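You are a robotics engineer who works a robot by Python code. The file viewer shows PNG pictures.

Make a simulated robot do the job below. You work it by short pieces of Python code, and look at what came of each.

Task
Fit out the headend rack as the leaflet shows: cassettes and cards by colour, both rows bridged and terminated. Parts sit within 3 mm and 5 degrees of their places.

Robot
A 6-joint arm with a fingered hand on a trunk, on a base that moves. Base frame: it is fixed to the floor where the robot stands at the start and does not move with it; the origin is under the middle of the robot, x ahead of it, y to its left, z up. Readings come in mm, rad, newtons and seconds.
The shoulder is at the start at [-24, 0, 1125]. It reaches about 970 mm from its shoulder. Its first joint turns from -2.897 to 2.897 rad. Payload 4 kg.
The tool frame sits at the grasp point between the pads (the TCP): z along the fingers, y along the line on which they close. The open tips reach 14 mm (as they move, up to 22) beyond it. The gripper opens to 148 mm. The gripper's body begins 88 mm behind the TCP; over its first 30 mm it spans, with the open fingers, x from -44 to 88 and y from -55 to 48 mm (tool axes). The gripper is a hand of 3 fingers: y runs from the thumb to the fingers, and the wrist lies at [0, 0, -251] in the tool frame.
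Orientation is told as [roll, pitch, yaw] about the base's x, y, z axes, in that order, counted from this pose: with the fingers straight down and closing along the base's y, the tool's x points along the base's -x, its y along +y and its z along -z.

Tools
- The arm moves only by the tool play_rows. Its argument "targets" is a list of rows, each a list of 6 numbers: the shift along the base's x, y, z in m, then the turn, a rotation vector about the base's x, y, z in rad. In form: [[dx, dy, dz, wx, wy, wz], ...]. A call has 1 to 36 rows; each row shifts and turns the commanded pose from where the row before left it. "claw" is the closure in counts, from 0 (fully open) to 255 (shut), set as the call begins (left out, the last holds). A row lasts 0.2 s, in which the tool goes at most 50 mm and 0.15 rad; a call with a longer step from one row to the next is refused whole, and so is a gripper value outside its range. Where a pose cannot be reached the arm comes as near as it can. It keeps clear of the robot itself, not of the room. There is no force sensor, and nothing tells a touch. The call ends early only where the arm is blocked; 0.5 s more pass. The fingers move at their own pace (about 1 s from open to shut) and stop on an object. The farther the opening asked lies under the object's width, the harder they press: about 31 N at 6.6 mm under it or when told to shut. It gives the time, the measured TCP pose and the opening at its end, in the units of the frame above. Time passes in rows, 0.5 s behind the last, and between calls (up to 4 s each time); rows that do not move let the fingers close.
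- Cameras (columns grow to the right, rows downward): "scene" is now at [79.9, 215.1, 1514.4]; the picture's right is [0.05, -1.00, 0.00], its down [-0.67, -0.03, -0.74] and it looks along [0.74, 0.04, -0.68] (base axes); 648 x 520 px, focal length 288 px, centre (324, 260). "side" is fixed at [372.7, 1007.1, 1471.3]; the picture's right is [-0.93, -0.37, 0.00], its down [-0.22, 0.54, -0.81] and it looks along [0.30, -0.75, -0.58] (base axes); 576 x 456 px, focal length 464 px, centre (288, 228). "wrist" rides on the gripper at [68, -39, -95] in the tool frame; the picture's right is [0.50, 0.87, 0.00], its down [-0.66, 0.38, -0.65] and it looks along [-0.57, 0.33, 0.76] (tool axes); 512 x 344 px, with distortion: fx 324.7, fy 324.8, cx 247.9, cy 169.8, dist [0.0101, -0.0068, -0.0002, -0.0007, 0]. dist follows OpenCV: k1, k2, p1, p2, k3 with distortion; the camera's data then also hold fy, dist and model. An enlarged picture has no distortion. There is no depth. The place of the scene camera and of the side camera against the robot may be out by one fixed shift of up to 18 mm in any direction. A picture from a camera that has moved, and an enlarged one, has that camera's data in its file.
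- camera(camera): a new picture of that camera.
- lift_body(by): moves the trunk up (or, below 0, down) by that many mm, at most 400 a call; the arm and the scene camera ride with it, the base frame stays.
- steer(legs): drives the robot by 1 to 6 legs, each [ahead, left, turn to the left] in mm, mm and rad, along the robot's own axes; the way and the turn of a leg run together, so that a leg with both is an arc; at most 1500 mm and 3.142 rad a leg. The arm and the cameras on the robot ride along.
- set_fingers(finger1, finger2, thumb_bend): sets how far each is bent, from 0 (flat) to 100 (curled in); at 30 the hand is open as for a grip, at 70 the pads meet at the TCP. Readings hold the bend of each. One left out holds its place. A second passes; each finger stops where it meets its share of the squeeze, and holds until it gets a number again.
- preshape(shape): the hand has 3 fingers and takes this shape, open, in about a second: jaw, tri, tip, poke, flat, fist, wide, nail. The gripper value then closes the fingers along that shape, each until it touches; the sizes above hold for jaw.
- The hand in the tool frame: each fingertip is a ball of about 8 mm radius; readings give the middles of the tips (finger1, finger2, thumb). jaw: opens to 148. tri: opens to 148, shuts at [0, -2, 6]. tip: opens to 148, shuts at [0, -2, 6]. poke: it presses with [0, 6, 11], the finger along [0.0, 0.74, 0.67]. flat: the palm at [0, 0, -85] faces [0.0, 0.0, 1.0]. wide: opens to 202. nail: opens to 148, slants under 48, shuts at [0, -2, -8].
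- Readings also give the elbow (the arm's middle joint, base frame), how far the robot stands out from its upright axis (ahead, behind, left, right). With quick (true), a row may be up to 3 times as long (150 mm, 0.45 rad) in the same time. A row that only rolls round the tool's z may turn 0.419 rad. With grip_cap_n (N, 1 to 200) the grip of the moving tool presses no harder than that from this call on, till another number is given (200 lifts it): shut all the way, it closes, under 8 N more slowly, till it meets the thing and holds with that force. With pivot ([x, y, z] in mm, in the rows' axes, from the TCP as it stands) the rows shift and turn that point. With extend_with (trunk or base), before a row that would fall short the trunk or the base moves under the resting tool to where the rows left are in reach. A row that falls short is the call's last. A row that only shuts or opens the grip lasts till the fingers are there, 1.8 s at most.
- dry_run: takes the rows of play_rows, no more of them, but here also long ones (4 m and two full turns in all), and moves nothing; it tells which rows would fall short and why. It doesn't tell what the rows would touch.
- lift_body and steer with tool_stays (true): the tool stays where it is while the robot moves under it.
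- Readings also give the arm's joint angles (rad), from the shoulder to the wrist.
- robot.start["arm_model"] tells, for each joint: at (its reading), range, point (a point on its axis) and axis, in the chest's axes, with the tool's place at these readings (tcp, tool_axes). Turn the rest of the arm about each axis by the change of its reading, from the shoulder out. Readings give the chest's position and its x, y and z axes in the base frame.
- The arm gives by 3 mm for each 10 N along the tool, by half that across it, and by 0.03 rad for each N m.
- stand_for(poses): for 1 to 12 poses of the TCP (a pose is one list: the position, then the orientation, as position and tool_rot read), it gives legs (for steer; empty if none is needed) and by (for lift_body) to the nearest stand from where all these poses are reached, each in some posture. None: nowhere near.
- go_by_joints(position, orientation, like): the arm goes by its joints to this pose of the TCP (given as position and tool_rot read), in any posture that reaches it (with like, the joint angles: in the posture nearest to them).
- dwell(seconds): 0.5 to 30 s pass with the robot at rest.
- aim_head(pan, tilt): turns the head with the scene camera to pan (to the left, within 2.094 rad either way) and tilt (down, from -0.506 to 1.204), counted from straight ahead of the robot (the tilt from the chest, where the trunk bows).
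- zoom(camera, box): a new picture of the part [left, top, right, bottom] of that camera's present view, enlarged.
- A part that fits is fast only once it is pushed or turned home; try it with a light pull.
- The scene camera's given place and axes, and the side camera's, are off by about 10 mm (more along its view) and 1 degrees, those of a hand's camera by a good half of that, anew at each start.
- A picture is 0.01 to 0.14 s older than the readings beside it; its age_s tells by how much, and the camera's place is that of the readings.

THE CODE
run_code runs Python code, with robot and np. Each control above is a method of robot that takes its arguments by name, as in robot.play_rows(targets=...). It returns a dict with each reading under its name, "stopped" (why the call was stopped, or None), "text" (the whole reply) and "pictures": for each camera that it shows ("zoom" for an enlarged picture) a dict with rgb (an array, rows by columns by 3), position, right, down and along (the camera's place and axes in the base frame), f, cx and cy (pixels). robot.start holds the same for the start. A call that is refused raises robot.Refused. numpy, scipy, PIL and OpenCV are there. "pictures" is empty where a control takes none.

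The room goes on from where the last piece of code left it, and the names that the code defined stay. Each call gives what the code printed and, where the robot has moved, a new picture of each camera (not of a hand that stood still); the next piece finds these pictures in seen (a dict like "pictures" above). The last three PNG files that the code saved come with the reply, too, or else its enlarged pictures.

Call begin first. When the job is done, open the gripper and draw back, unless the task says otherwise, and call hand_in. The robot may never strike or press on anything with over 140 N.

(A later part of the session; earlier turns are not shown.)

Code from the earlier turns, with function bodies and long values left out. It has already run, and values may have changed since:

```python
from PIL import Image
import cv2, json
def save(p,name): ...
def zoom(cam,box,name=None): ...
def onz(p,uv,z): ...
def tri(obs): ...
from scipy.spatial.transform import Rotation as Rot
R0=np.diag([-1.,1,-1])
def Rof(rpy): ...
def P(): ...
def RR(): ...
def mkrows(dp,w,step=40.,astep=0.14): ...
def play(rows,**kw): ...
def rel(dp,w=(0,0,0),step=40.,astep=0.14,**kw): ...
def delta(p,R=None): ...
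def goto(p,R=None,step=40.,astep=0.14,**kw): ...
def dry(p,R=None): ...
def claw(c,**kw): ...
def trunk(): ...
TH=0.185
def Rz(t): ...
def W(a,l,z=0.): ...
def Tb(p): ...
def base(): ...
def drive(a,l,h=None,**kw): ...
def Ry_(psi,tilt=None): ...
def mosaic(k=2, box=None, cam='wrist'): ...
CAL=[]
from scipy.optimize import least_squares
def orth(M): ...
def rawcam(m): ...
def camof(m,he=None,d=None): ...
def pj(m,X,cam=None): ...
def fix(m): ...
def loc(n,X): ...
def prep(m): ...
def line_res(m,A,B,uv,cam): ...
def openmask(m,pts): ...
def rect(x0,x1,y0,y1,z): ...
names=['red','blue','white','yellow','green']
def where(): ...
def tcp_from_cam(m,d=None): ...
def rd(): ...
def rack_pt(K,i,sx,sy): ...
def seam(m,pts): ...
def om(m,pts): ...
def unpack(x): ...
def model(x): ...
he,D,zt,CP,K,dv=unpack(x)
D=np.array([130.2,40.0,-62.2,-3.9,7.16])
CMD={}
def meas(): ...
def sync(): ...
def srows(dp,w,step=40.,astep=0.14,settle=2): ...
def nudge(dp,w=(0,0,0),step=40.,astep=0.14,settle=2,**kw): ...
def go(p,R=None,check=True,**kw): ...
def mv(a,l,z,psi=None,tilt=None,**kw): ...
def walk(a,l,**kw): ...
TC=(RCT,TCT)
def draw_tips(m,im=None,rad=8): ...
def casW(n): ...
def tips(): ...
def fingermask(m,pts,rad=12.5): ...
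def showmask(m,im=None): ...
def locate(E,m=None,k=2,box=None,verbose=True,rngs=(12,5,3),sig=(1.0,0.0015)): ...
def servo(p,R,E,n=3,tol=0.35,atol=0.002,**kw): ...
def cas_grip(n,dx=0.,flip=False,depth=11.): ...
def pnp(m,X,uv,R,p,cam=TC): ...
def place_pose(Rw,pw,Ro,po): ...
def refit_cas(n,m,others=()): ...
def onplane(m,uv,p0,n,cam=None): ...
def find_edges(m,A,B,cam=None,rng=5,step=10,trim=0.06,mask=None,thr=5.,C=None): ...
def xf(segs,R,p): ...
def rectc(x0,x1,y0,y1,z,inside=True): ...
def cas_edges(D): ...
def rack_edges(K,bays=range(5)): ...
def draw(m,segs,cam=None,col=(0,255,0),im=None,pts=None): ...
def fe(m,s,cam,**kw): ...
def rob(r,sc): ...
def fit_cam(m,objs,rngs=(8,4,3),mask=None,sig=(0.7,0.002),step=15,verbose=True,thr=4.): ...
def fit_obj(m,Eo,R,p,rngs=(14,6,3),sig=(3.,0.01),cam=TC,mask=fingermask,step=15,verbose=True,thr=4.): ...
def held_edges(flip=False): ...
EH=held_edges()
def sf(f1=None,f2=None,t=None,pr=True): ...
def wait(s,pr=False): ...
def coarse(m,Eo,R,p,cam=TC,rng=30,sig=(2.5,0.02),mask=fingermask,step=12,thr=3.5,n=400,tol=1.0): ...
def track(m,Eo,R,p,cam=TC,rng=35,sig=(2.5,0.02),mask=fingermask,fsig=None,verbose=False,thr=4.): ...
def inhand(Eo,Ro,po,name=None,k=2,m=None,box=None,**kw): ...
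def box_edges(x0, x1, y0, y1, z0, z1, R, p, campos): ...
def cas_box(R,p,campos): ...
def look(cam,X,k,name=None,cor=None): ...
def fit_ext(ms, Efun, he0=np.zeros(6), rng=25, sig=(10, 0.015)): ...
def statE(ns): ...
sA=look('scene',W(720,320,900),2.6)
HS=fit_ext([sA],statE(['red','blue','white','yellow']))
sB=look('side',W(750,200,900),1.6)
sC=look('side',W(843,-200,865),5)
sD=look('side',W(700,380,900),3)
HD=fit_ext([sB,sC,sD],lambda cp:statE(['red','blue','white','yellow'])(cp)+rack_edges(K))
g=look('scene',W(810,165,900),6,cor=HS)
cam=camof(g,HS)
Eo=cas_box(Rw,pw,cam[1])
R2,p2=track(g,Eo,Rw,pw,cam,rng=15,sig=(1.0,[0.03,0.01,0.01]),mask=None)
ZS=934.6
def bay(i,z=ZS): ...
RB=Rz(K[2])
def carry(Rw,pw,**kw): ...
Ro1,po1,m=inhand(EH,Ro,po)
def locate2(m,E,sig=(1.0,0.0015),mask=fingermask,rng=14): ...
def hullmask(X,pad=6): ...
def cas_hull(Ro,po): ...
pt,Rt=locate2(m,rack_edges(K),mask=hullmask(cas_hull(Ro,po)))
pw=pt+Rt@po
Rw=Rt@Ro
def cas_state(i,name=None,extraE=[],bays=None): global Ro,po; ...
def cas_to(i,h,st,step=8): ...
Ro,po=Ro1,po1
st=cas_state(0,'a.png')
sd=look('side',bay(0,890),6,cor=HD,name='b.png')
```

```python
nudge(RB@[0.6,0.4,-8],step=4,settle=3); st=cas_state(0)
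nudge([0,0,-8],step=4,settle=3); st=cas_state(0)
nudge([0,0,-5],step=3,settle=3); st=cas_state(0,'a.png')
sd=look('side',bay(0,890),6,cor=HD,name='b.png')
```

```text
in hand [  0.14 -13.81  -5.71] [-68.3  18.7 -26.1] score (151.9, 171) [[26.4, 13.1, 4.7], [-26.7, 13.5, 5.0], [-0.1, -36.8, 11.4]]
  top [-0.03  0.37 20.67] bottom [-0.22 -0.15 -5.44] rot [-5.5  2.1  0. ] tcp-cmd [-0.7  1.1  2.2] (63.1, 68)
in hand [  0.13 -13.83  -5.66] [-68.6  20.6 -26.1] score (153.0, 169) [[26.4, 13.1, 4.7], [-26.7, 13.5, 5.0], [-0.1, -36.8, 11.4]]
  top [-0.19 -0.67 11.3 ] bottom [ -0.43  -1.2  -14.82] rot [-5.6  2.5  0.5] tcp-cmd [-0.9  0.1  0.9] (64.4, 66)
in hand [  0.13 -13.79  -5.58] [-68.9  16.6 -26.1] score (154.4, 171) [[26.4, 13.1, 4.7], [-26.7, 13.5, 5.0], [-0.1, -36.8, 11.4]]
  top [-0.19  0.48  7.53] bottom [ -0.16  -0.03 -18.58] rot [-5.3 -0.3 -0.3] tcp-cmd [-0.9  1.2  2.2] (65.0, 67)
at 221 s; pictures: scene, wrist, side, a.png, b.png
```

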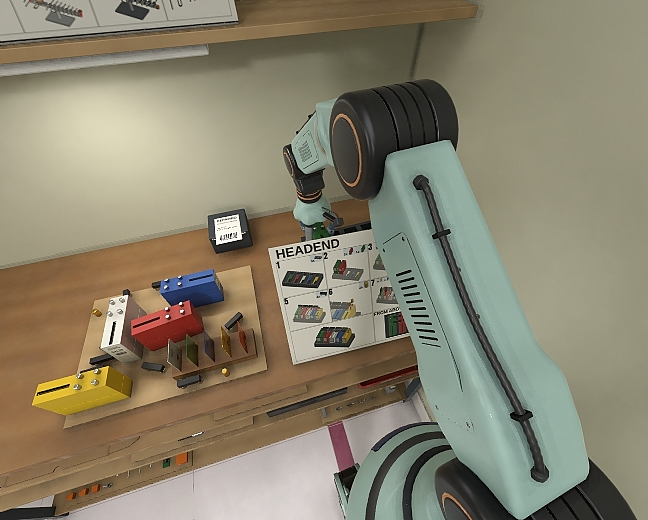

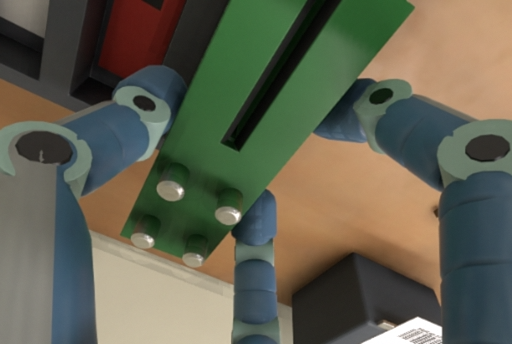

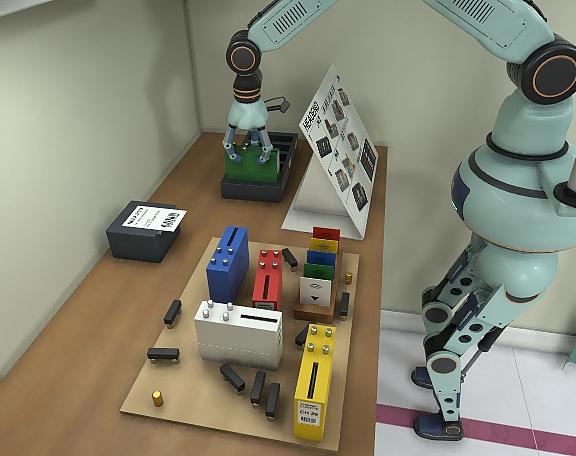

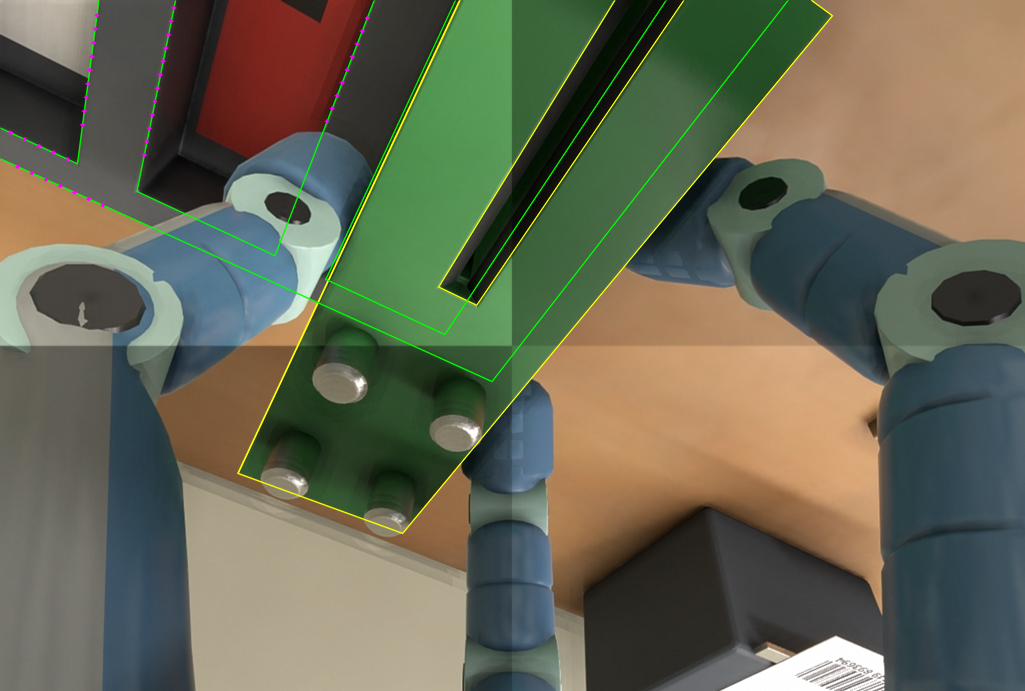

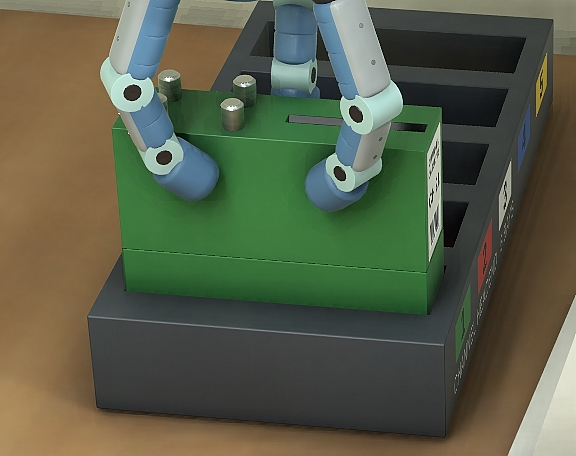

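```python
for k in range(4):
    nudge([0,0,-3],step=3,settle=3); st=cas_state(0)
    if po[2]<-7 or (st[0]-CMD['p'])[2]>5: break
sd=look('side',bay(0,890),6,cor=HD,name='b.png')
```

```text
in hand [  0.28 -13.8   -6.03] [-67.1  19.5 -28.3] score (151.8, 172) [[25.8, 13.8, 4.0], [-25.8, 15.1, 5.3], [-0.1, -36.8, 11.4]]
  top [0.09 0.56 6.11] bottom [ -0.21  -0.27 -20.  ] rot [-8.7  3.1  1.4] tcp-cmd [-0.5  1.2  3.3] (61.7, 65)
in hand [  0.58 -14.02  -7.04] [-65.   20.4 -29.9] score (153.5, 169) [[25.8, 13.8, 4.0], [-25.8, 15.1, 5.3], [-0.1, -36.8, 11.4]]
  top [-0.46  0.31  6.57] bottom [ -0.89  -0.85 -19.54] rot [-12.2   4.5   1.7] tcp-cmd [-0.7  1.1  5.7] (65.2, 66)
at 224 s; pictures: scene, wrist, side, b.png
```

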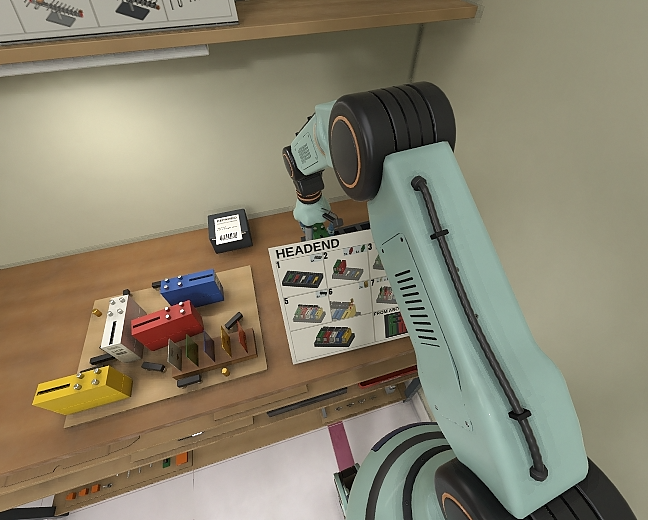

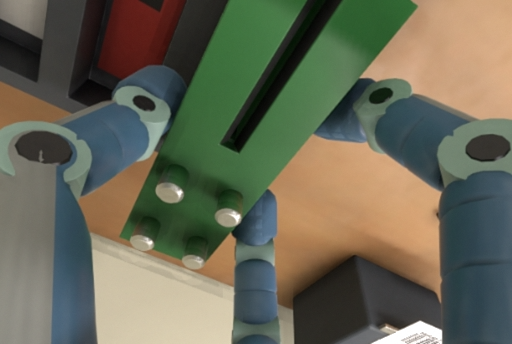

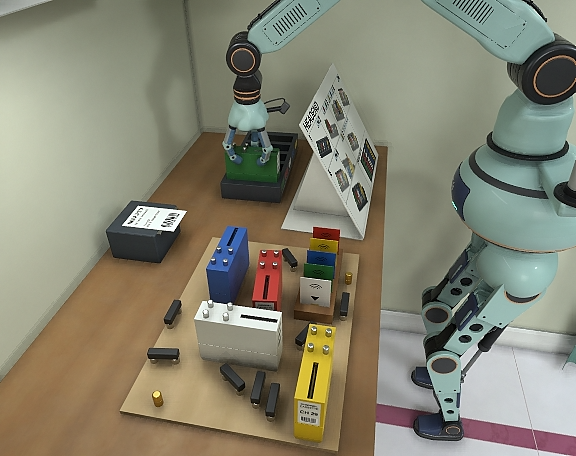

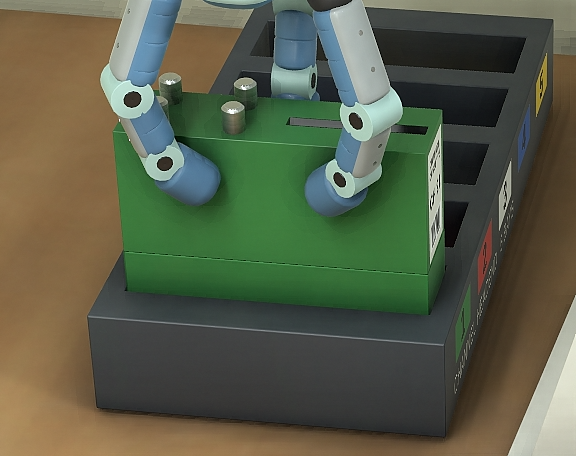

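```python
def side_top(i,z0,name=None,dxy=(0,0)):
    s=look('side',bay(i,900),6,cor=HD); cam=camof(s,HD)
    p0=bay(i,z0); E=box_edges(-65.1,65.1,-20,20,-60,0,RB,p0,cam[1])
    E=[e for e in E if e[0][2]==0 or e[1][2]==0]+[(np.array([-65,20,-60.]),np.array([65,20,-60.]))]
    R,p=track(s,E,RB,p0,cam,rng=14,sig=([1,0.15,4],[0.001,0.01,0.001]),mask=None)
    print('side top',(RB.T@(p-bay(i,0))).round(2),(Rot.from_matrix(RB.T@R).as_rotvec()*1000).round(1),s['score'])
    if name: Image.fromarray(draw(s,xf(E,R,p),cam)).save(name)
    return p
side_top(0,941)
nudge([0,0,5],step=3,settle=3); st=cas_state(0); side_top(0,941)
nudge([0,0,4],step=3,settle=3); st=cas_state(0); side_top(0,941,'a.png')
```

```text
side top [  1.99  -0.44 939.97] [-1.1 -3.3  0.8] (49.7, 113)
in hand [  0.49 -14.49  -6.06] [-59.7  19.9 -29.1] score (153.4, 171) [[25.8, 11.7, 4.5], [-25.8, 15.1, 5.3], [0.2, -39.4, 11.6]]
  top [-0.5   0.37  6.4 ] bottom [ -0.88  -1.2  -19.7 ] rot [-16.6   4.    1.7] tcp-cmd [-0.8  1.7  1.5] (58.4, 63)
side top [  2.03  -0.43 940.02] [-1.2 -2.3  1.1] (49.8, 113)
in hand [  1.01 -14.04  -3.24] [-62.4  19.5 -29. ] score (147.0, 167) [[25.8, 11.7, 4.5], [-25.0, 13.8, 4.3], [0.2, -39.4, 11.6]]
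  top [-0.35  0.39  6.18] bottom [ -0.61  -0.63 -19.93] rot [-10.7   2.7   0.6] tcp-cmd [-0.2  1.5  0.2] (59.6, 64)
side top [  2.02  -0.44 939.94] [-1.4 -3.1  0.8] (49.4, 113)
at 227 s; pictures: scene, wrist, side, a.png
```

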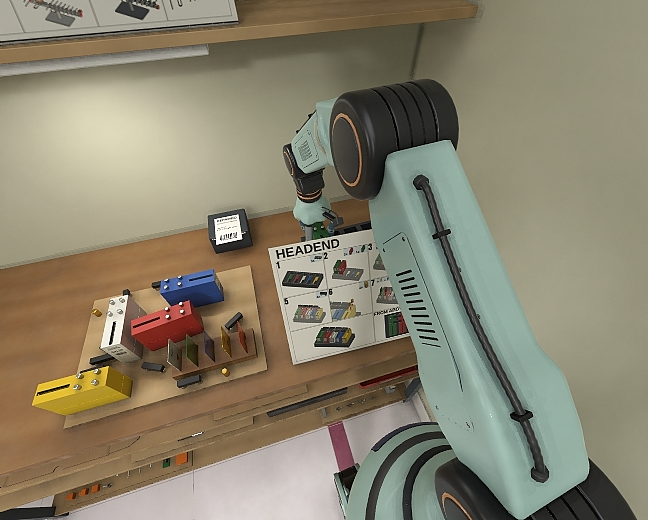

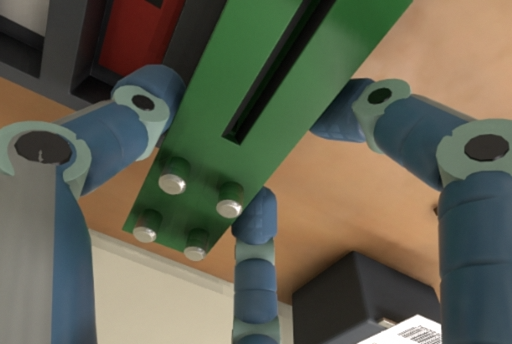

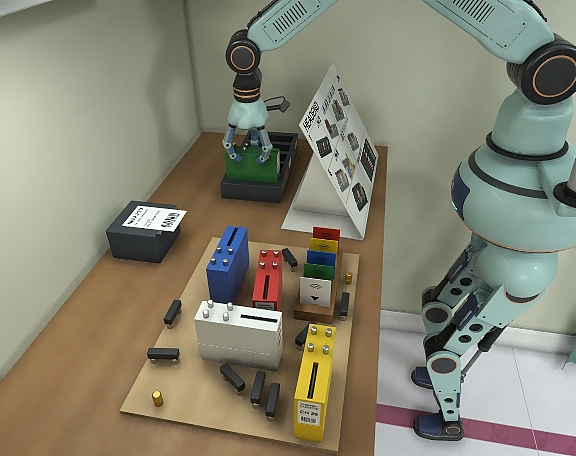

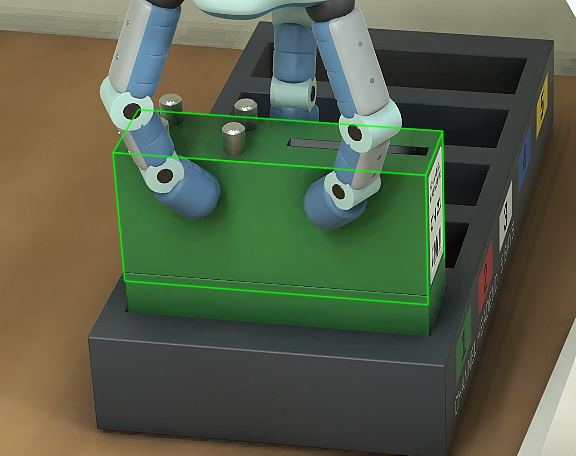

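```python
sf(50,50,48); wait(0.5)
nudge([0,0,40],step=12)
SEAT={'green':0}
ZS=940.5
mv(865,-80,985,K[2]-TH,settle=4)
m=mosaic(2)
pt,Rt=locate2(m,rack_edges(K),mask=hullmask(cas_hull(RR().T@RB,RR().T@(bay(0,ZS)-P()))))
R,p=track(m,cas_edges(D),RB,bay(0,ZS),camof(m,None,m['d']),rng=12,sig=(1,0.002)); print(RB.T@(p-bay(0,0)),m['eres'])
Image.fromarray(draw(m,xf(cas_edges(D),R,p)+rack_edges(K),camof(m,None,m['d']))).save('a.png')
def wlook(X,k,name=None):
    c=robot.camera(camera='wrist')['pictures']['wrist']; Rc,pc=camof(c); v=Rc.T@(np.array(X)-pc)
    u,w_=247.9+324.7*v[0]/v[2],169.8+324.7*v[1]/v[2]
    z=mosaic(k,[u-1,w_-1,u+1,w_+1])
    if name: save(z,name)
    return z
z=wlook(bay(0,ZS+5)+RB@[32,0,0],3.5,'b.png')
```

```text
sf 50 50 48 [[39.2, 23.3, 5.2], [-38.9, 21.6, 5.9], [0.0, -49.0, 6.0]] [50.0, 50.0, 48.0] 66.8
[  0.193   1.002 940.045] [(0, 19, -0.14), (1, 9, 0.11), (2, 28, -0.06), (4, 6, 1.02), (5, 4, -2.21), (6, 7, 0.7)]
at 232 s; pictures: scene, wrist, side, a.png, b.png
```

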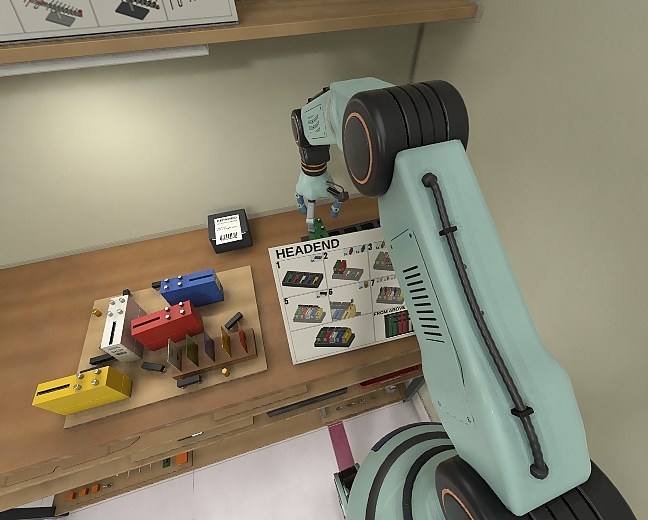

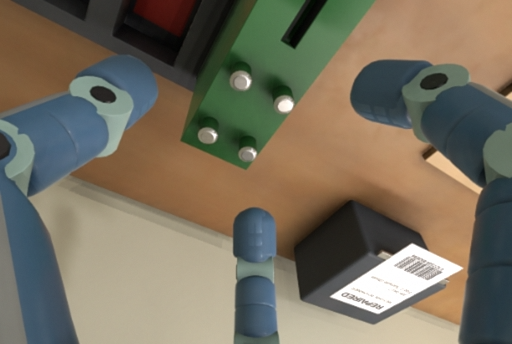

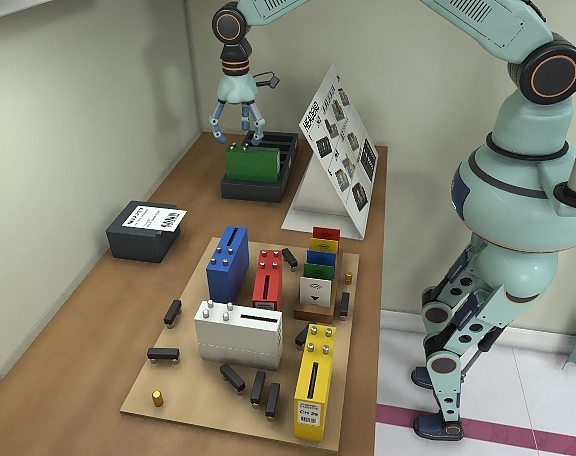

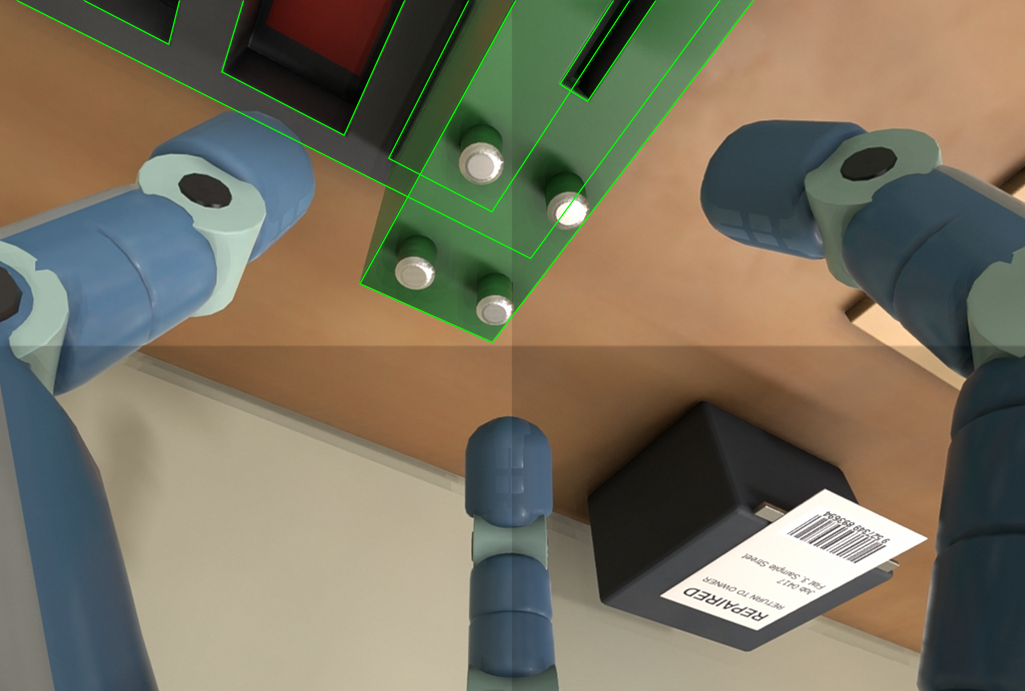

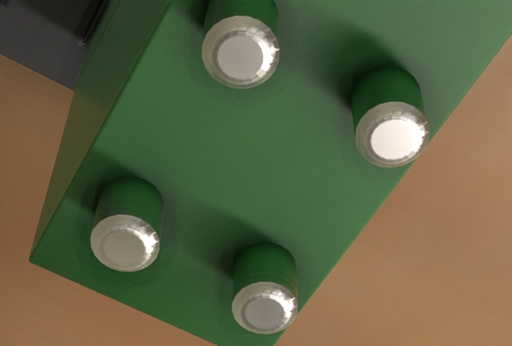

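```python
ZS=940.2
m3,m5=fix(CAL[3]),fix(CAL[5])
for n,a,b in [('blue',(188,101),(497,430)),('blue',(336,168),(553,361)),('yel',(166,187),(565,453)),('yel',(303,246),(627,385)),('red',(150,260),(629,473)),('red',(278,309),(694,410)),('green',(373,77),(474,330))]:
    X,e=tri([(m3,a),(m5,b)]);print(n,Tb(X),e)
print([Tb(onz(m5,uv,915)) for uv in [(344,379),(387,290)]])
pg,Rg=cas_grip('red',depth=13); print(Tb(pg))
mv(840,100,1020,-0.5)
go(pg+[0,0,70],Rg,settle=3); where()
sf(48,48,48)
m=mosaic(2); E=casW('red')+casW('blue')+casW('white')
pt,Rt=locate2(m,E); print(m['d'],m['score'],Tb(pt-CMD['p']))
Image.fromarray(draw(m,E,camof(m,None,m['d']))).save('a.png')
```

```text
blue [595.348 247.388 914.255] [0.68, 0.68]
blue [649.399 248.79  917.299] [1.5, 1.5]
yel [594.595 208.743 913.502] [0.81, 0.81]
yel [649.146 208.89  914.371] [0.63, 0.63]
red [594.806 169.99  912.628] [0.85, 0.85]
red [649.533 171.392 914.148] [0.82, 0.82]
green [649.199 286.315 916.763] [1.33, 1.33]
[array([595.544, 323.6  , 915.   ]), array([650.539, 324.12 , 915.   ])]
[713.203 341.071 919.462]
T [713.8 339.6 992.1] rpy [ 0.005  0.002 -1.426] w 66.5 q [-0.742, 0.927, 0.0, 1.016, -0.051, 1.147, 0.628] t 236.1
sf 48 48 48 [[41.5, 24.2, 6.0], [-41.5, 24.5, 5.9], [0.0, -49.0, 6.0]] [48.0, 48.0, 48.0] 69.2
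[ 0.15   0.282 -0.713 -0.001  0.     0.   ] (85.1, 169) [ 1.251 -0.144 -0.017]
at 237 s; pictures: scene, wrist, side, a.png
```

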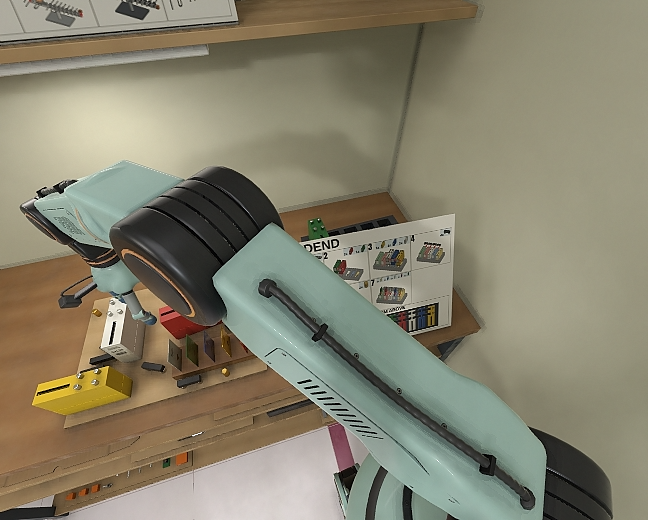

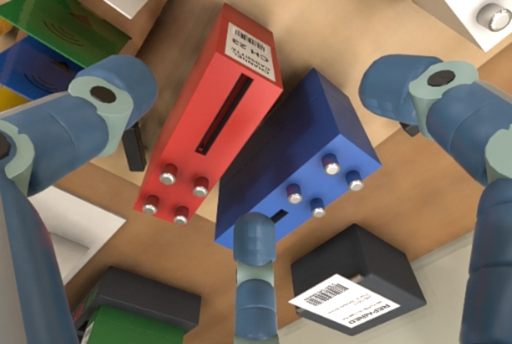

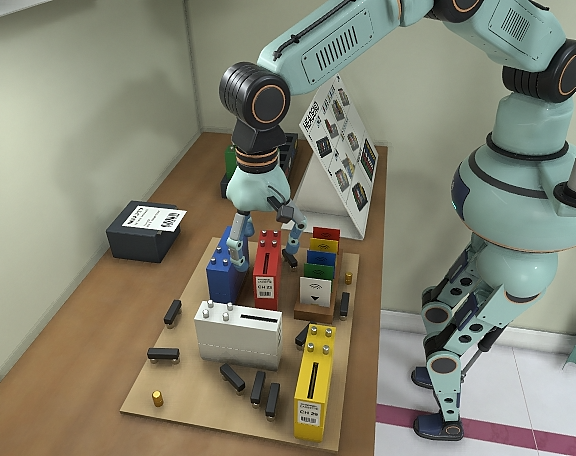

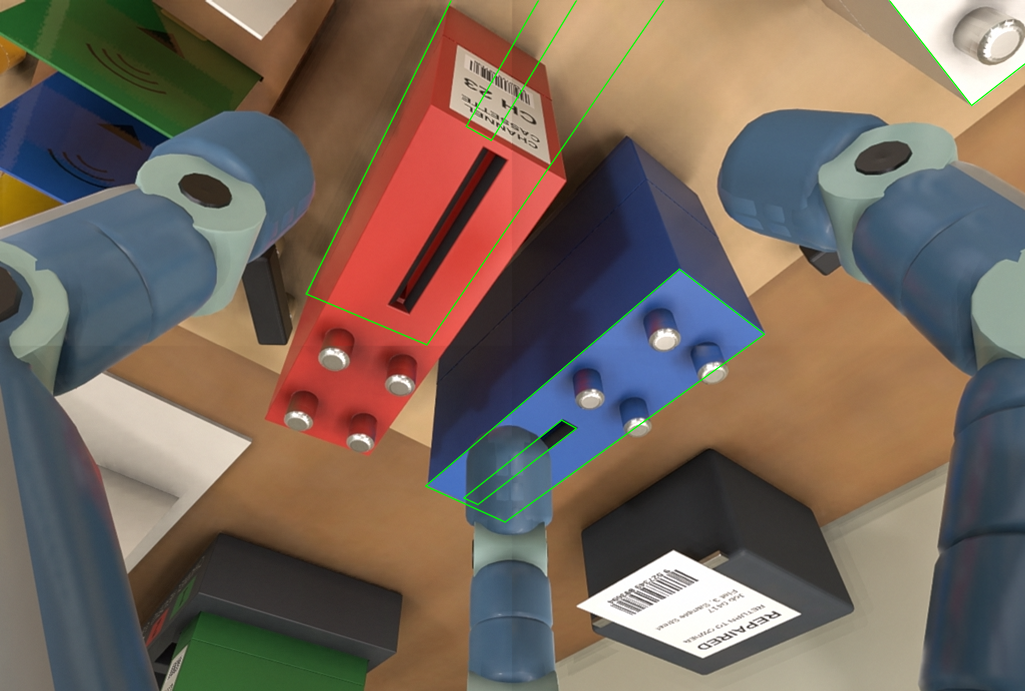

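```python
pt,Rt=locate2(m,casW('blue')+casW('white')); cam=camof(m,None,m['d'])
c=[onplane(m,uv,np.array([0,0,zt]),np.array([0,0,1.]),cam) for uv in [(433,105),(566,180),(265,417),(372,455)]]
print([Tb(x).round(1) for x in c]); cen=np.mean(c,0); dd=c[2]+c[3]-c[0]-c[1]
CP['red']=np.r_[cen[:2],np.arctan2(dd[1],dd[0])]
def refit_cas(n,m):
    cam=camof(m,None,m.get('d'))
    R,p=track(m,cas_edges(D),Rz(CP[n][2]),np.r_[CP[n][:2],zt],cam,rng=25,sig=([3,3,0.1],[3e-4,3e-4,0.03]))
    CP[n]=np.r_[p[:2],np.arctan2(R[1,0],R[0,0])]; print(n,Tb(p),CP[n][2]-TH,m['score'])
refit_cas('red',m)
Image.fromarray(draw(m,casW('red')+casW('blue'),cam)).save('a.png')
zoom('side',[100,190,380,456],'b.png')
```

```text
[array([689.3, 341.8, 926.5]), array([727.9, 347.3, 926.5]), array([706.8, 213.9, 926.5]), array([747.4, 219.4, 926.5])]
red [717.569 279.992 926.351] -1.4291555018177244 (97.5, 107)
at 237 s; pictures: a.png, b.png
```

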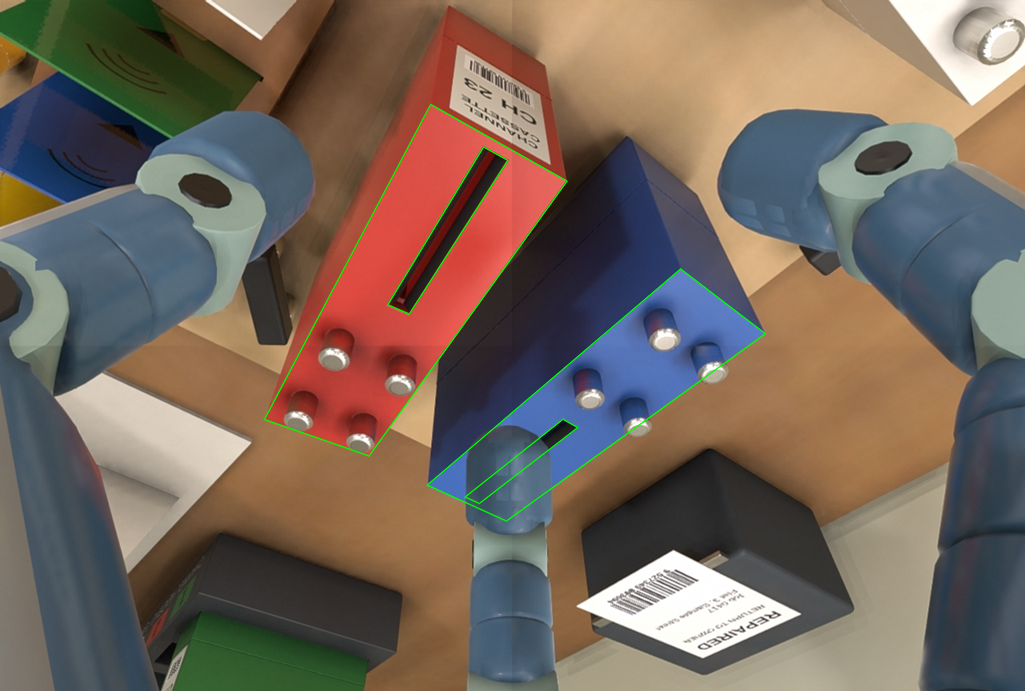

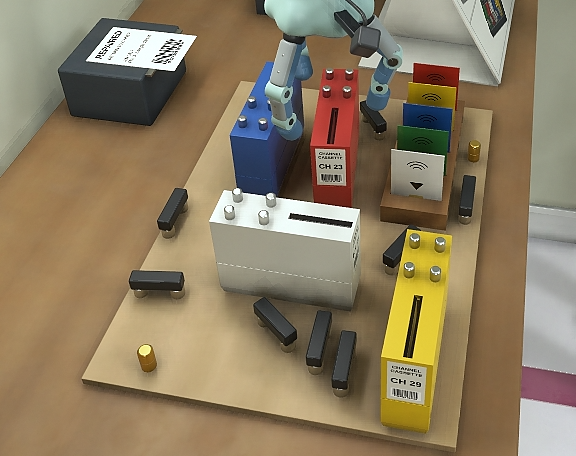

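```python
def cas_grip(n,dx=0.,flip=False,depth=13.,yc=-7.):
    yaw=CP[n][2]; R=Rof([0,0,yaw+(np.pi if flip else 0)])
    c=np.r_[CP[n][:2],zt]+Rz(yaw)@[dx,0,0]
    return c-R@np.array([0,yc,6-depth]),R
def approach_cas(n,flip=False,name='a.png'):
    sf(49,49,49,pr=False)
    pg,Rg=cas_grip(n,flip=flip); go(pg+[0,0,35],Rg,step=25,settle=4)
    for it in range(2):
        m=mosaic(2); pt,Rt=meas()
        Ro,po=track(m,cas_edges(D),Rt.T@Rz(CP[n][2]),Rt.T@(np.r_[CP[n][:2],zt]-pt),sig=([2,2,0.7],[0.002,0.002,0.02]))
        pw=pt+Rt@po;Rw=Rt@Ro; old=CP[n].copy(); CP[n]=np.r_[pw[:2],np.arctan2(Rw[1,0],Rw[0,0])]
        pg,Rg=cas_grip(n,flip=flip); dp=pg+[0,0,35+pw[2]-zt]-pt; w=Rot.from_matrix(Rg@Rt.T).as_rotvec()
        print('moved',(CP[n]-old).round(3),'z',pw[2].round(1),'err',Tb(dp).round(1),(w*1000).round(0),m['score'])
        assert m['score'][0]>0.6*m['score'][1]
        if it==0: nudge(dp,w,settle=3)
    Image.fromarray(draw_tips(m,draw(m,xf(cas_edges(D),Ro,po),TC))).save(name)
    return dp,Ro,po
def grip_cas(dp,flip=False,name='b.png',th=70):
    global Ro,po,EH
    EH=held_edges(flip)
    nudge(np.r_[dp[:2]*0.5,dp[2]-35],step=12,settle=3)
    Ro,po,m=inhand(EH,R0@Rz(np.pi if flip else 0),np.array([0,-7,-7.]),sig=(1.5,0.006))
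    assert m['score'][0]>0.6*m['score'][1] and abs(po[1]+7)<2.5
    sf(53.5,53.5,55); sf(54,54,th); wait(1,True)
    nudge([0,0,10],step=5,settle=3)
    Ro,po,m=inhand(EH,Rot.from_rotvec([-0.04,0,0]).as_matrix()@Ro,po+[0,-1,1],sig=(2,[0.04,0.015,0.02]))
    wait(2)
    Ro,po,m=inhand(EH,Ro,po,name,sig=(1.5,0.012)); print(m['eres'])
dp,Ro,po=approach_cas('red')
grip_cas(dp)
```

```text
moved [-0.428 -0.076 -0.002] z 925.9 err [ 1.3  0.5 -0.3] [-4.  3. -5.] (117.6, 136)
moved [-0.563 -0.032 -0.001] z 926.6 err [-1.5 -0.6 -0. ] [ 5. -7.  4.] (119.8, 135)
in hand [-0.41 -8.81 -8.49] [-6.9 -2.  -4.2] score (178.5, 214) [[41.4, 23.7, 5.5], [-40.2, 24.1, 5.5], [0.7, -47.1, 6.1]]
sf 53.5 53.5 55 [[35.0, 20.7, 6.1], [-34.6, 19.9, 5.9], [0.3, -35.9, 5.9]] [53.0, 53.0, 55.0] 51.3
sf 54 54 70 [[32.5, 20.5, 6.1], [-33.6, 19.1, 5.7], [0.5, -31.0, 12.9]] [54.0, 54.0, 65.0] 46.2
wait [[32.2, 20.4, 4.7], [-33.6, 19.1, 5.7], [-0.1, -31.9, 12.8]] [54.0, 54.0, 65.0] 45.9
in hand [-0.45 -7.48 -6.12] [-63.1   1.3  -3.4] score (154.9, 181) [[31.8, 18.5, 6.5], [-32.0, 18.3, 5.3], [-0.1, -31.9, 12.8]]
in hand [-0.45 -7.48 -6.12] [-63.2   1.2  -3.3] score (154.5, 181) [[31.8, 18.5, 6.5], [-32.0, 18.3, 5.3], [-0.1, -31.9, 12.8]]
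[(0, 26, -0.52), (1, 7, -0.01), (2, 20, 0.0), (3, 5, 0.1), (4, 23, 0.12), (5, 4, 0.5), (6, 26, 0.03), (8, 13, 0.03), (9, 10, -0.06)]
at 249 s; pictures: scene, wrist, side, a.png, b.png
```

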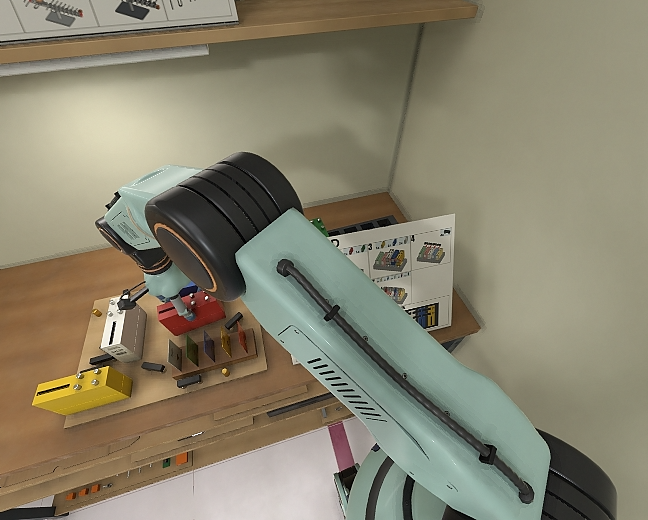

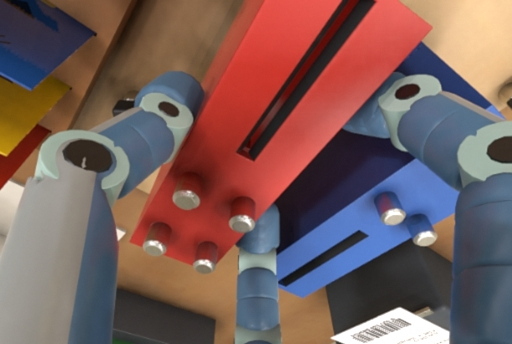

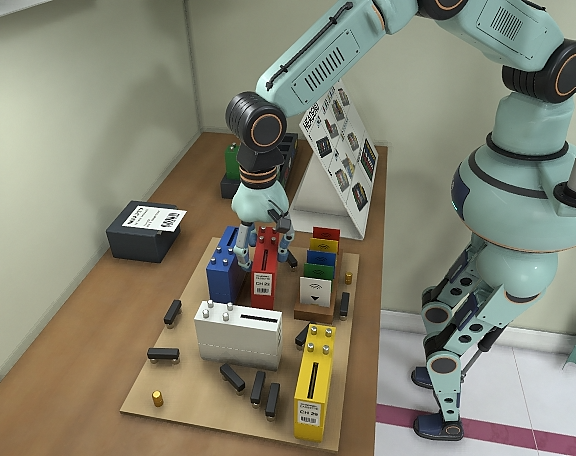

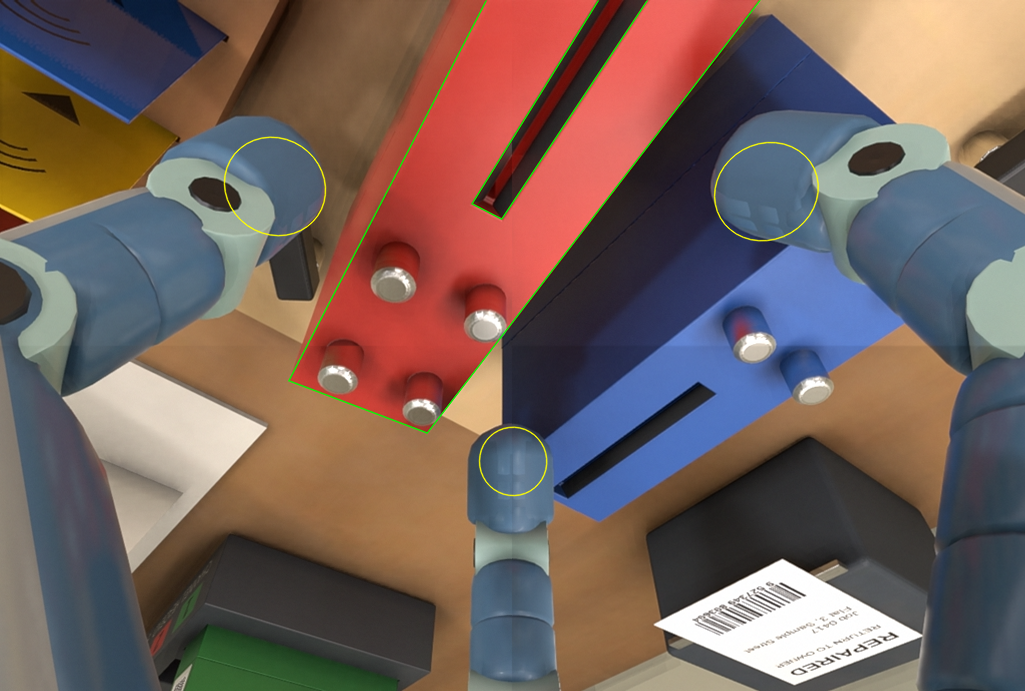

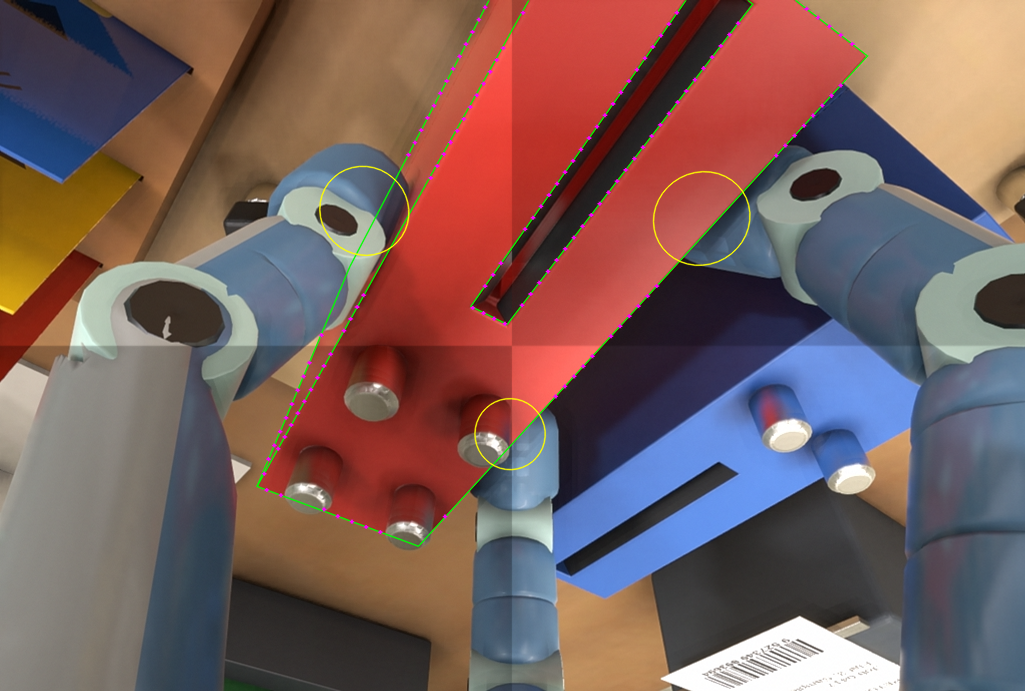

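```python
def cas_hull(Ro,po): return np.array([Ro@np.array([x,y,z])+po for x in (-65,65) for y in (-20,20) for z in (-100,9)])
def seatE(): return sum([xf(cas_edges(D),RB,bay(i,ZS)) for i in SEAT.values()],[])
def worldmask(m,Xs,pad=5):
    return [cv2.convexHull(pj(m,X).astype(np.float32)) for X in Xs if (((X-camof(m)[1])@camof(m)[0])[:,2]>10).all()]
def cas_state(i,name=None):
    global Ro,po
    Ro,po,m=inhand(EH,Ro,po,rng=20,sig=(1.5,0.012))
    E=rack_edges(K,[j for j in range(5) if j not in SEAT.values()])
    hs=worldmask(m,[cas_hull(RB,bay(j,ZS)) for j in SEAT.values()]); hm=hullmask(cas_hull(Ro,po))
    def mask(m,pts):
        b=hm(m,pts)
        for h in hs: b|=np.array([cv2.pointPolygonTest(h,(float(u),float(v)),True)>-6 for u,v in pts],bool)
        return b
    try: pt,Rt=locate2(m,E,mask=mask)
    except Exception as e: print('no rack fit',e); pt,Rt=meas(); m['d']=None
    pw=pt+Rt@po;Rw=Rt@Ro
    print('  top',(RB.T@(pw-bay(i,ZS))).round(2),'bottom',(RB.T@(pw+Rw@[0,0,-100]-bay(i,K[3]))).round(2),'rot',(Rot.from_matrix(RB.T@Rw).as_rotvec()*1000).round(1),'tcp-cmd',(RB.T@(pt-CMD['p'])).round(1),m['score'])
    if name: Image.fromarray(draw(m,E+seatE(),camof(m,None,m['d']),im=draw(m,xf(EH,Ro,po),TC,col=(255,255,0)),pts=m['pts'])).save(name)
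    return pt,Rt,pw,Rw
def cas_to(i,h,st,step=8,gain=1.,again=0.6):
    pt,Rt,pw,Rw=st
    w=Rot.from_matrix(RB@Rw.T).as_rotvec()*again; b=pw+Rw@[0,0,-100]; db=bay(i,K[3]+h)-b; db[:2]*=gain
    nudge(db-np.cross(w,b-pt),w,step=step,settle=3)
nudge([0,0,1060-(CMD['p'][2]+6)],step=20)
carry(Rz(TH-0.7),W(780,210,1060),step=25,astep=0.1)
carry(RB,W(825,100,1060),step=25,astep=0.1)
carry(RB,bay(1,1060),step=25,settle=4)
st=cas_state(1,'a.png')
sd=look('side',bay(0,980),3,cor=HD,name='b.png')
```

```text
in hand [-0.44 -7.93 -5.79] [-77.5   2.6  -4. ] score (152.4, 177) [[31.3, 19.2, 7.0], [-31.3, 19.0, 5.7], [-0.1, -31.9, 12.8]]
  top [  0.93  -0.33 119.28] bottom [ 0.38  1.41 93.78] rot [17.3  5.6 -1.6] tcp-cmd [ 0.9  0.2 -0.2] (74.7, 83)
at 260 s; pictures: scene, wrist, side, a.png, b.png
```

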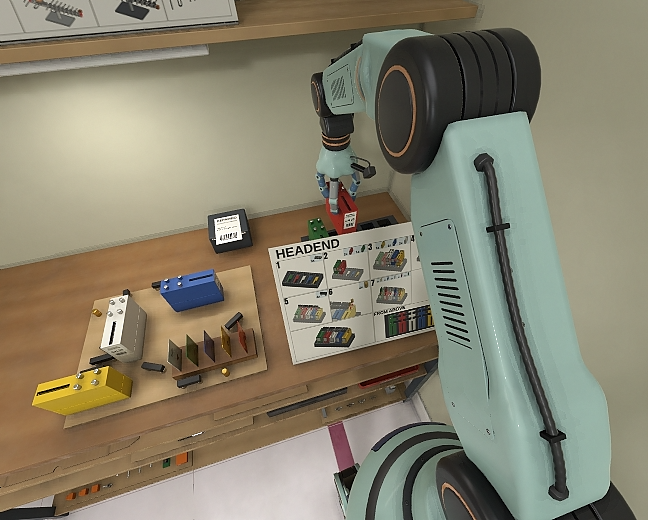

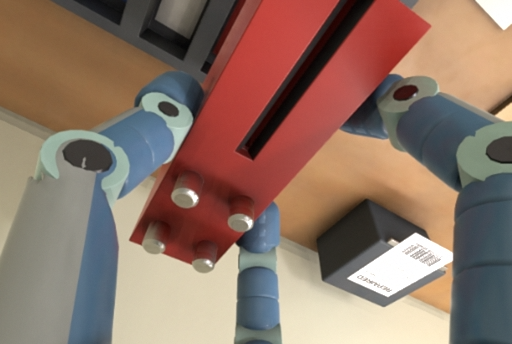

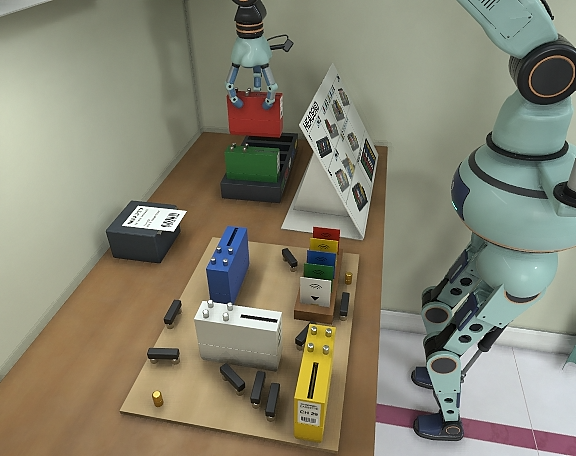

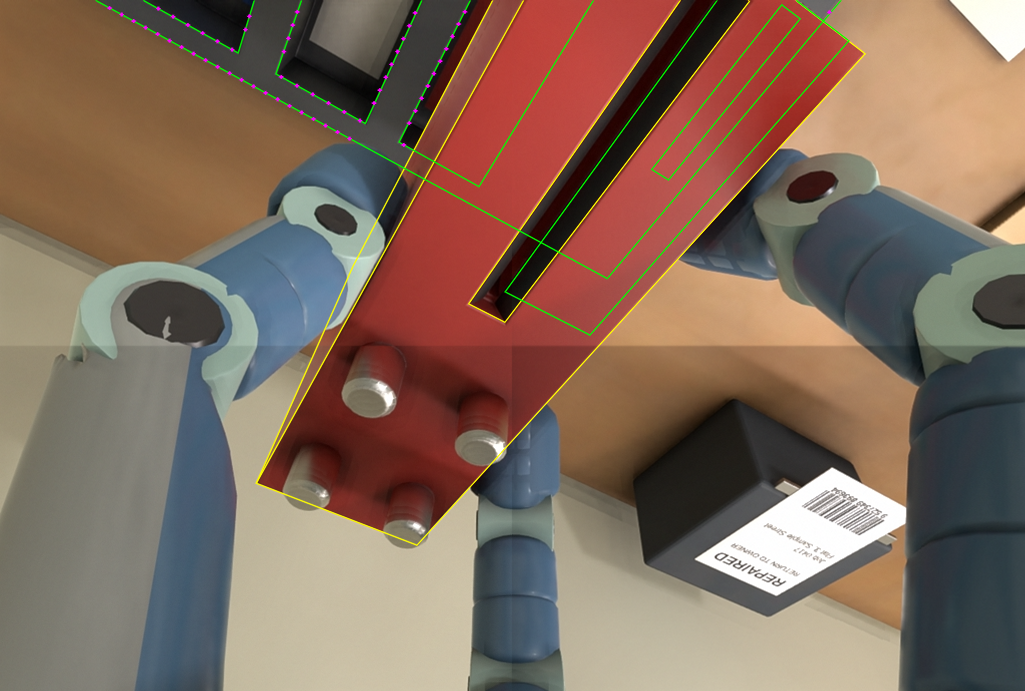

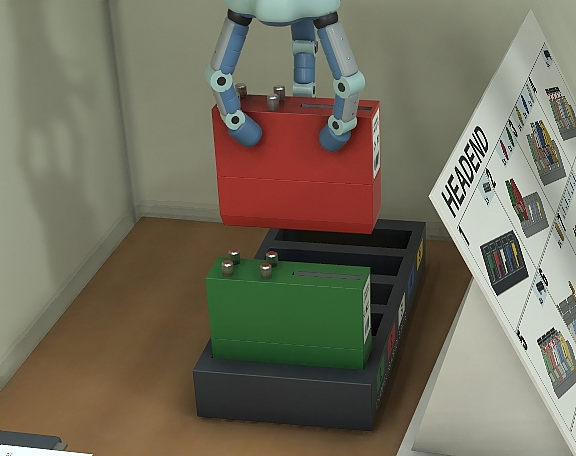

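```python
cas_to(1,25,st,step=20,again=1.0); st=cas_state(1)
cas_to(1,5,st); st=cas_state(1)
assert np.abs((RB.T@(st[2]+st[3]@[0,0,-100]-bay(1,0)))[:2]).max()<2.5
cas_to(1,-5,st,step=5,gain=0.7); st=cas_state(1)
cas_to(1,-14,st,step=5,gain=0.5,again=0.3); st=cas_state(1,'a.png')
sd=look('side',bay(0,930),6,cor=HD,name='b.png')
```

```text
in hand [-0.38 -7.96 -5.88] [-78.2   3.5  -4.5] score (152.6, 176) [[31.3, 19.2, 7.0], [-31.3, 19.0, 5.7], [-0.1, -31.9, 12.8]]
  top [ 0.26  1.41 51.  ] bottom [ 0.24  1.39 25.49] rot [-0.2  0.2  4.2] tcp-cmd [1.2 1.6 0.2] (80.6, 96)
in hand [-0.38 -7.97 -5.9 ] [-79.2   3.8  -4.4] score (154.4, 176) [[31.3, 19.2, 7.0], [-31.3, 19.0, 5.7], [-0.1, -31.9, 12.8]]
  top [-1.25 -0.48 31.38] bottom [-1.21 -0.57  5.87] rot [-1.  -0.4  3.7] tcp-cmd [-0.   1.1  1. ] (82.3, 89)
in hand [-0.38 -7.98 -5.89] [-79.6   3.8  -4.3] score (153.1, 176) [[31.3, 19.2, 7.0], [-31.3, 19.0, 5.7], [-0.1, -31.9, 12.8]]
  top [ 0.06 -0.01 18.82] bottom [-0.06  0.15 -6.69] rot [ 1.6  1.2 -4.2] tcp-cmd [ 0.4  1.2 -0.7] (69.5, 80)
in hand [-0.27 -7.98 -5.89] [-80.9   2.6  -4. ] score (152.9, 176) [[31.3, 19.2, 7.0], [-31.3, 19.0, 5.7], [-0.1, -31.9, 12.8]]
  top [-0.18  0.1  13.16] bottom [ -0.19   0.36 -12.35] rot [ 2.6  0.2 -5.1] tcp-cmd [0.3 1.4 1. ] (75.6, 82)
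at 267 s; pictures: scene, wrist, side, a.png, b.png
```

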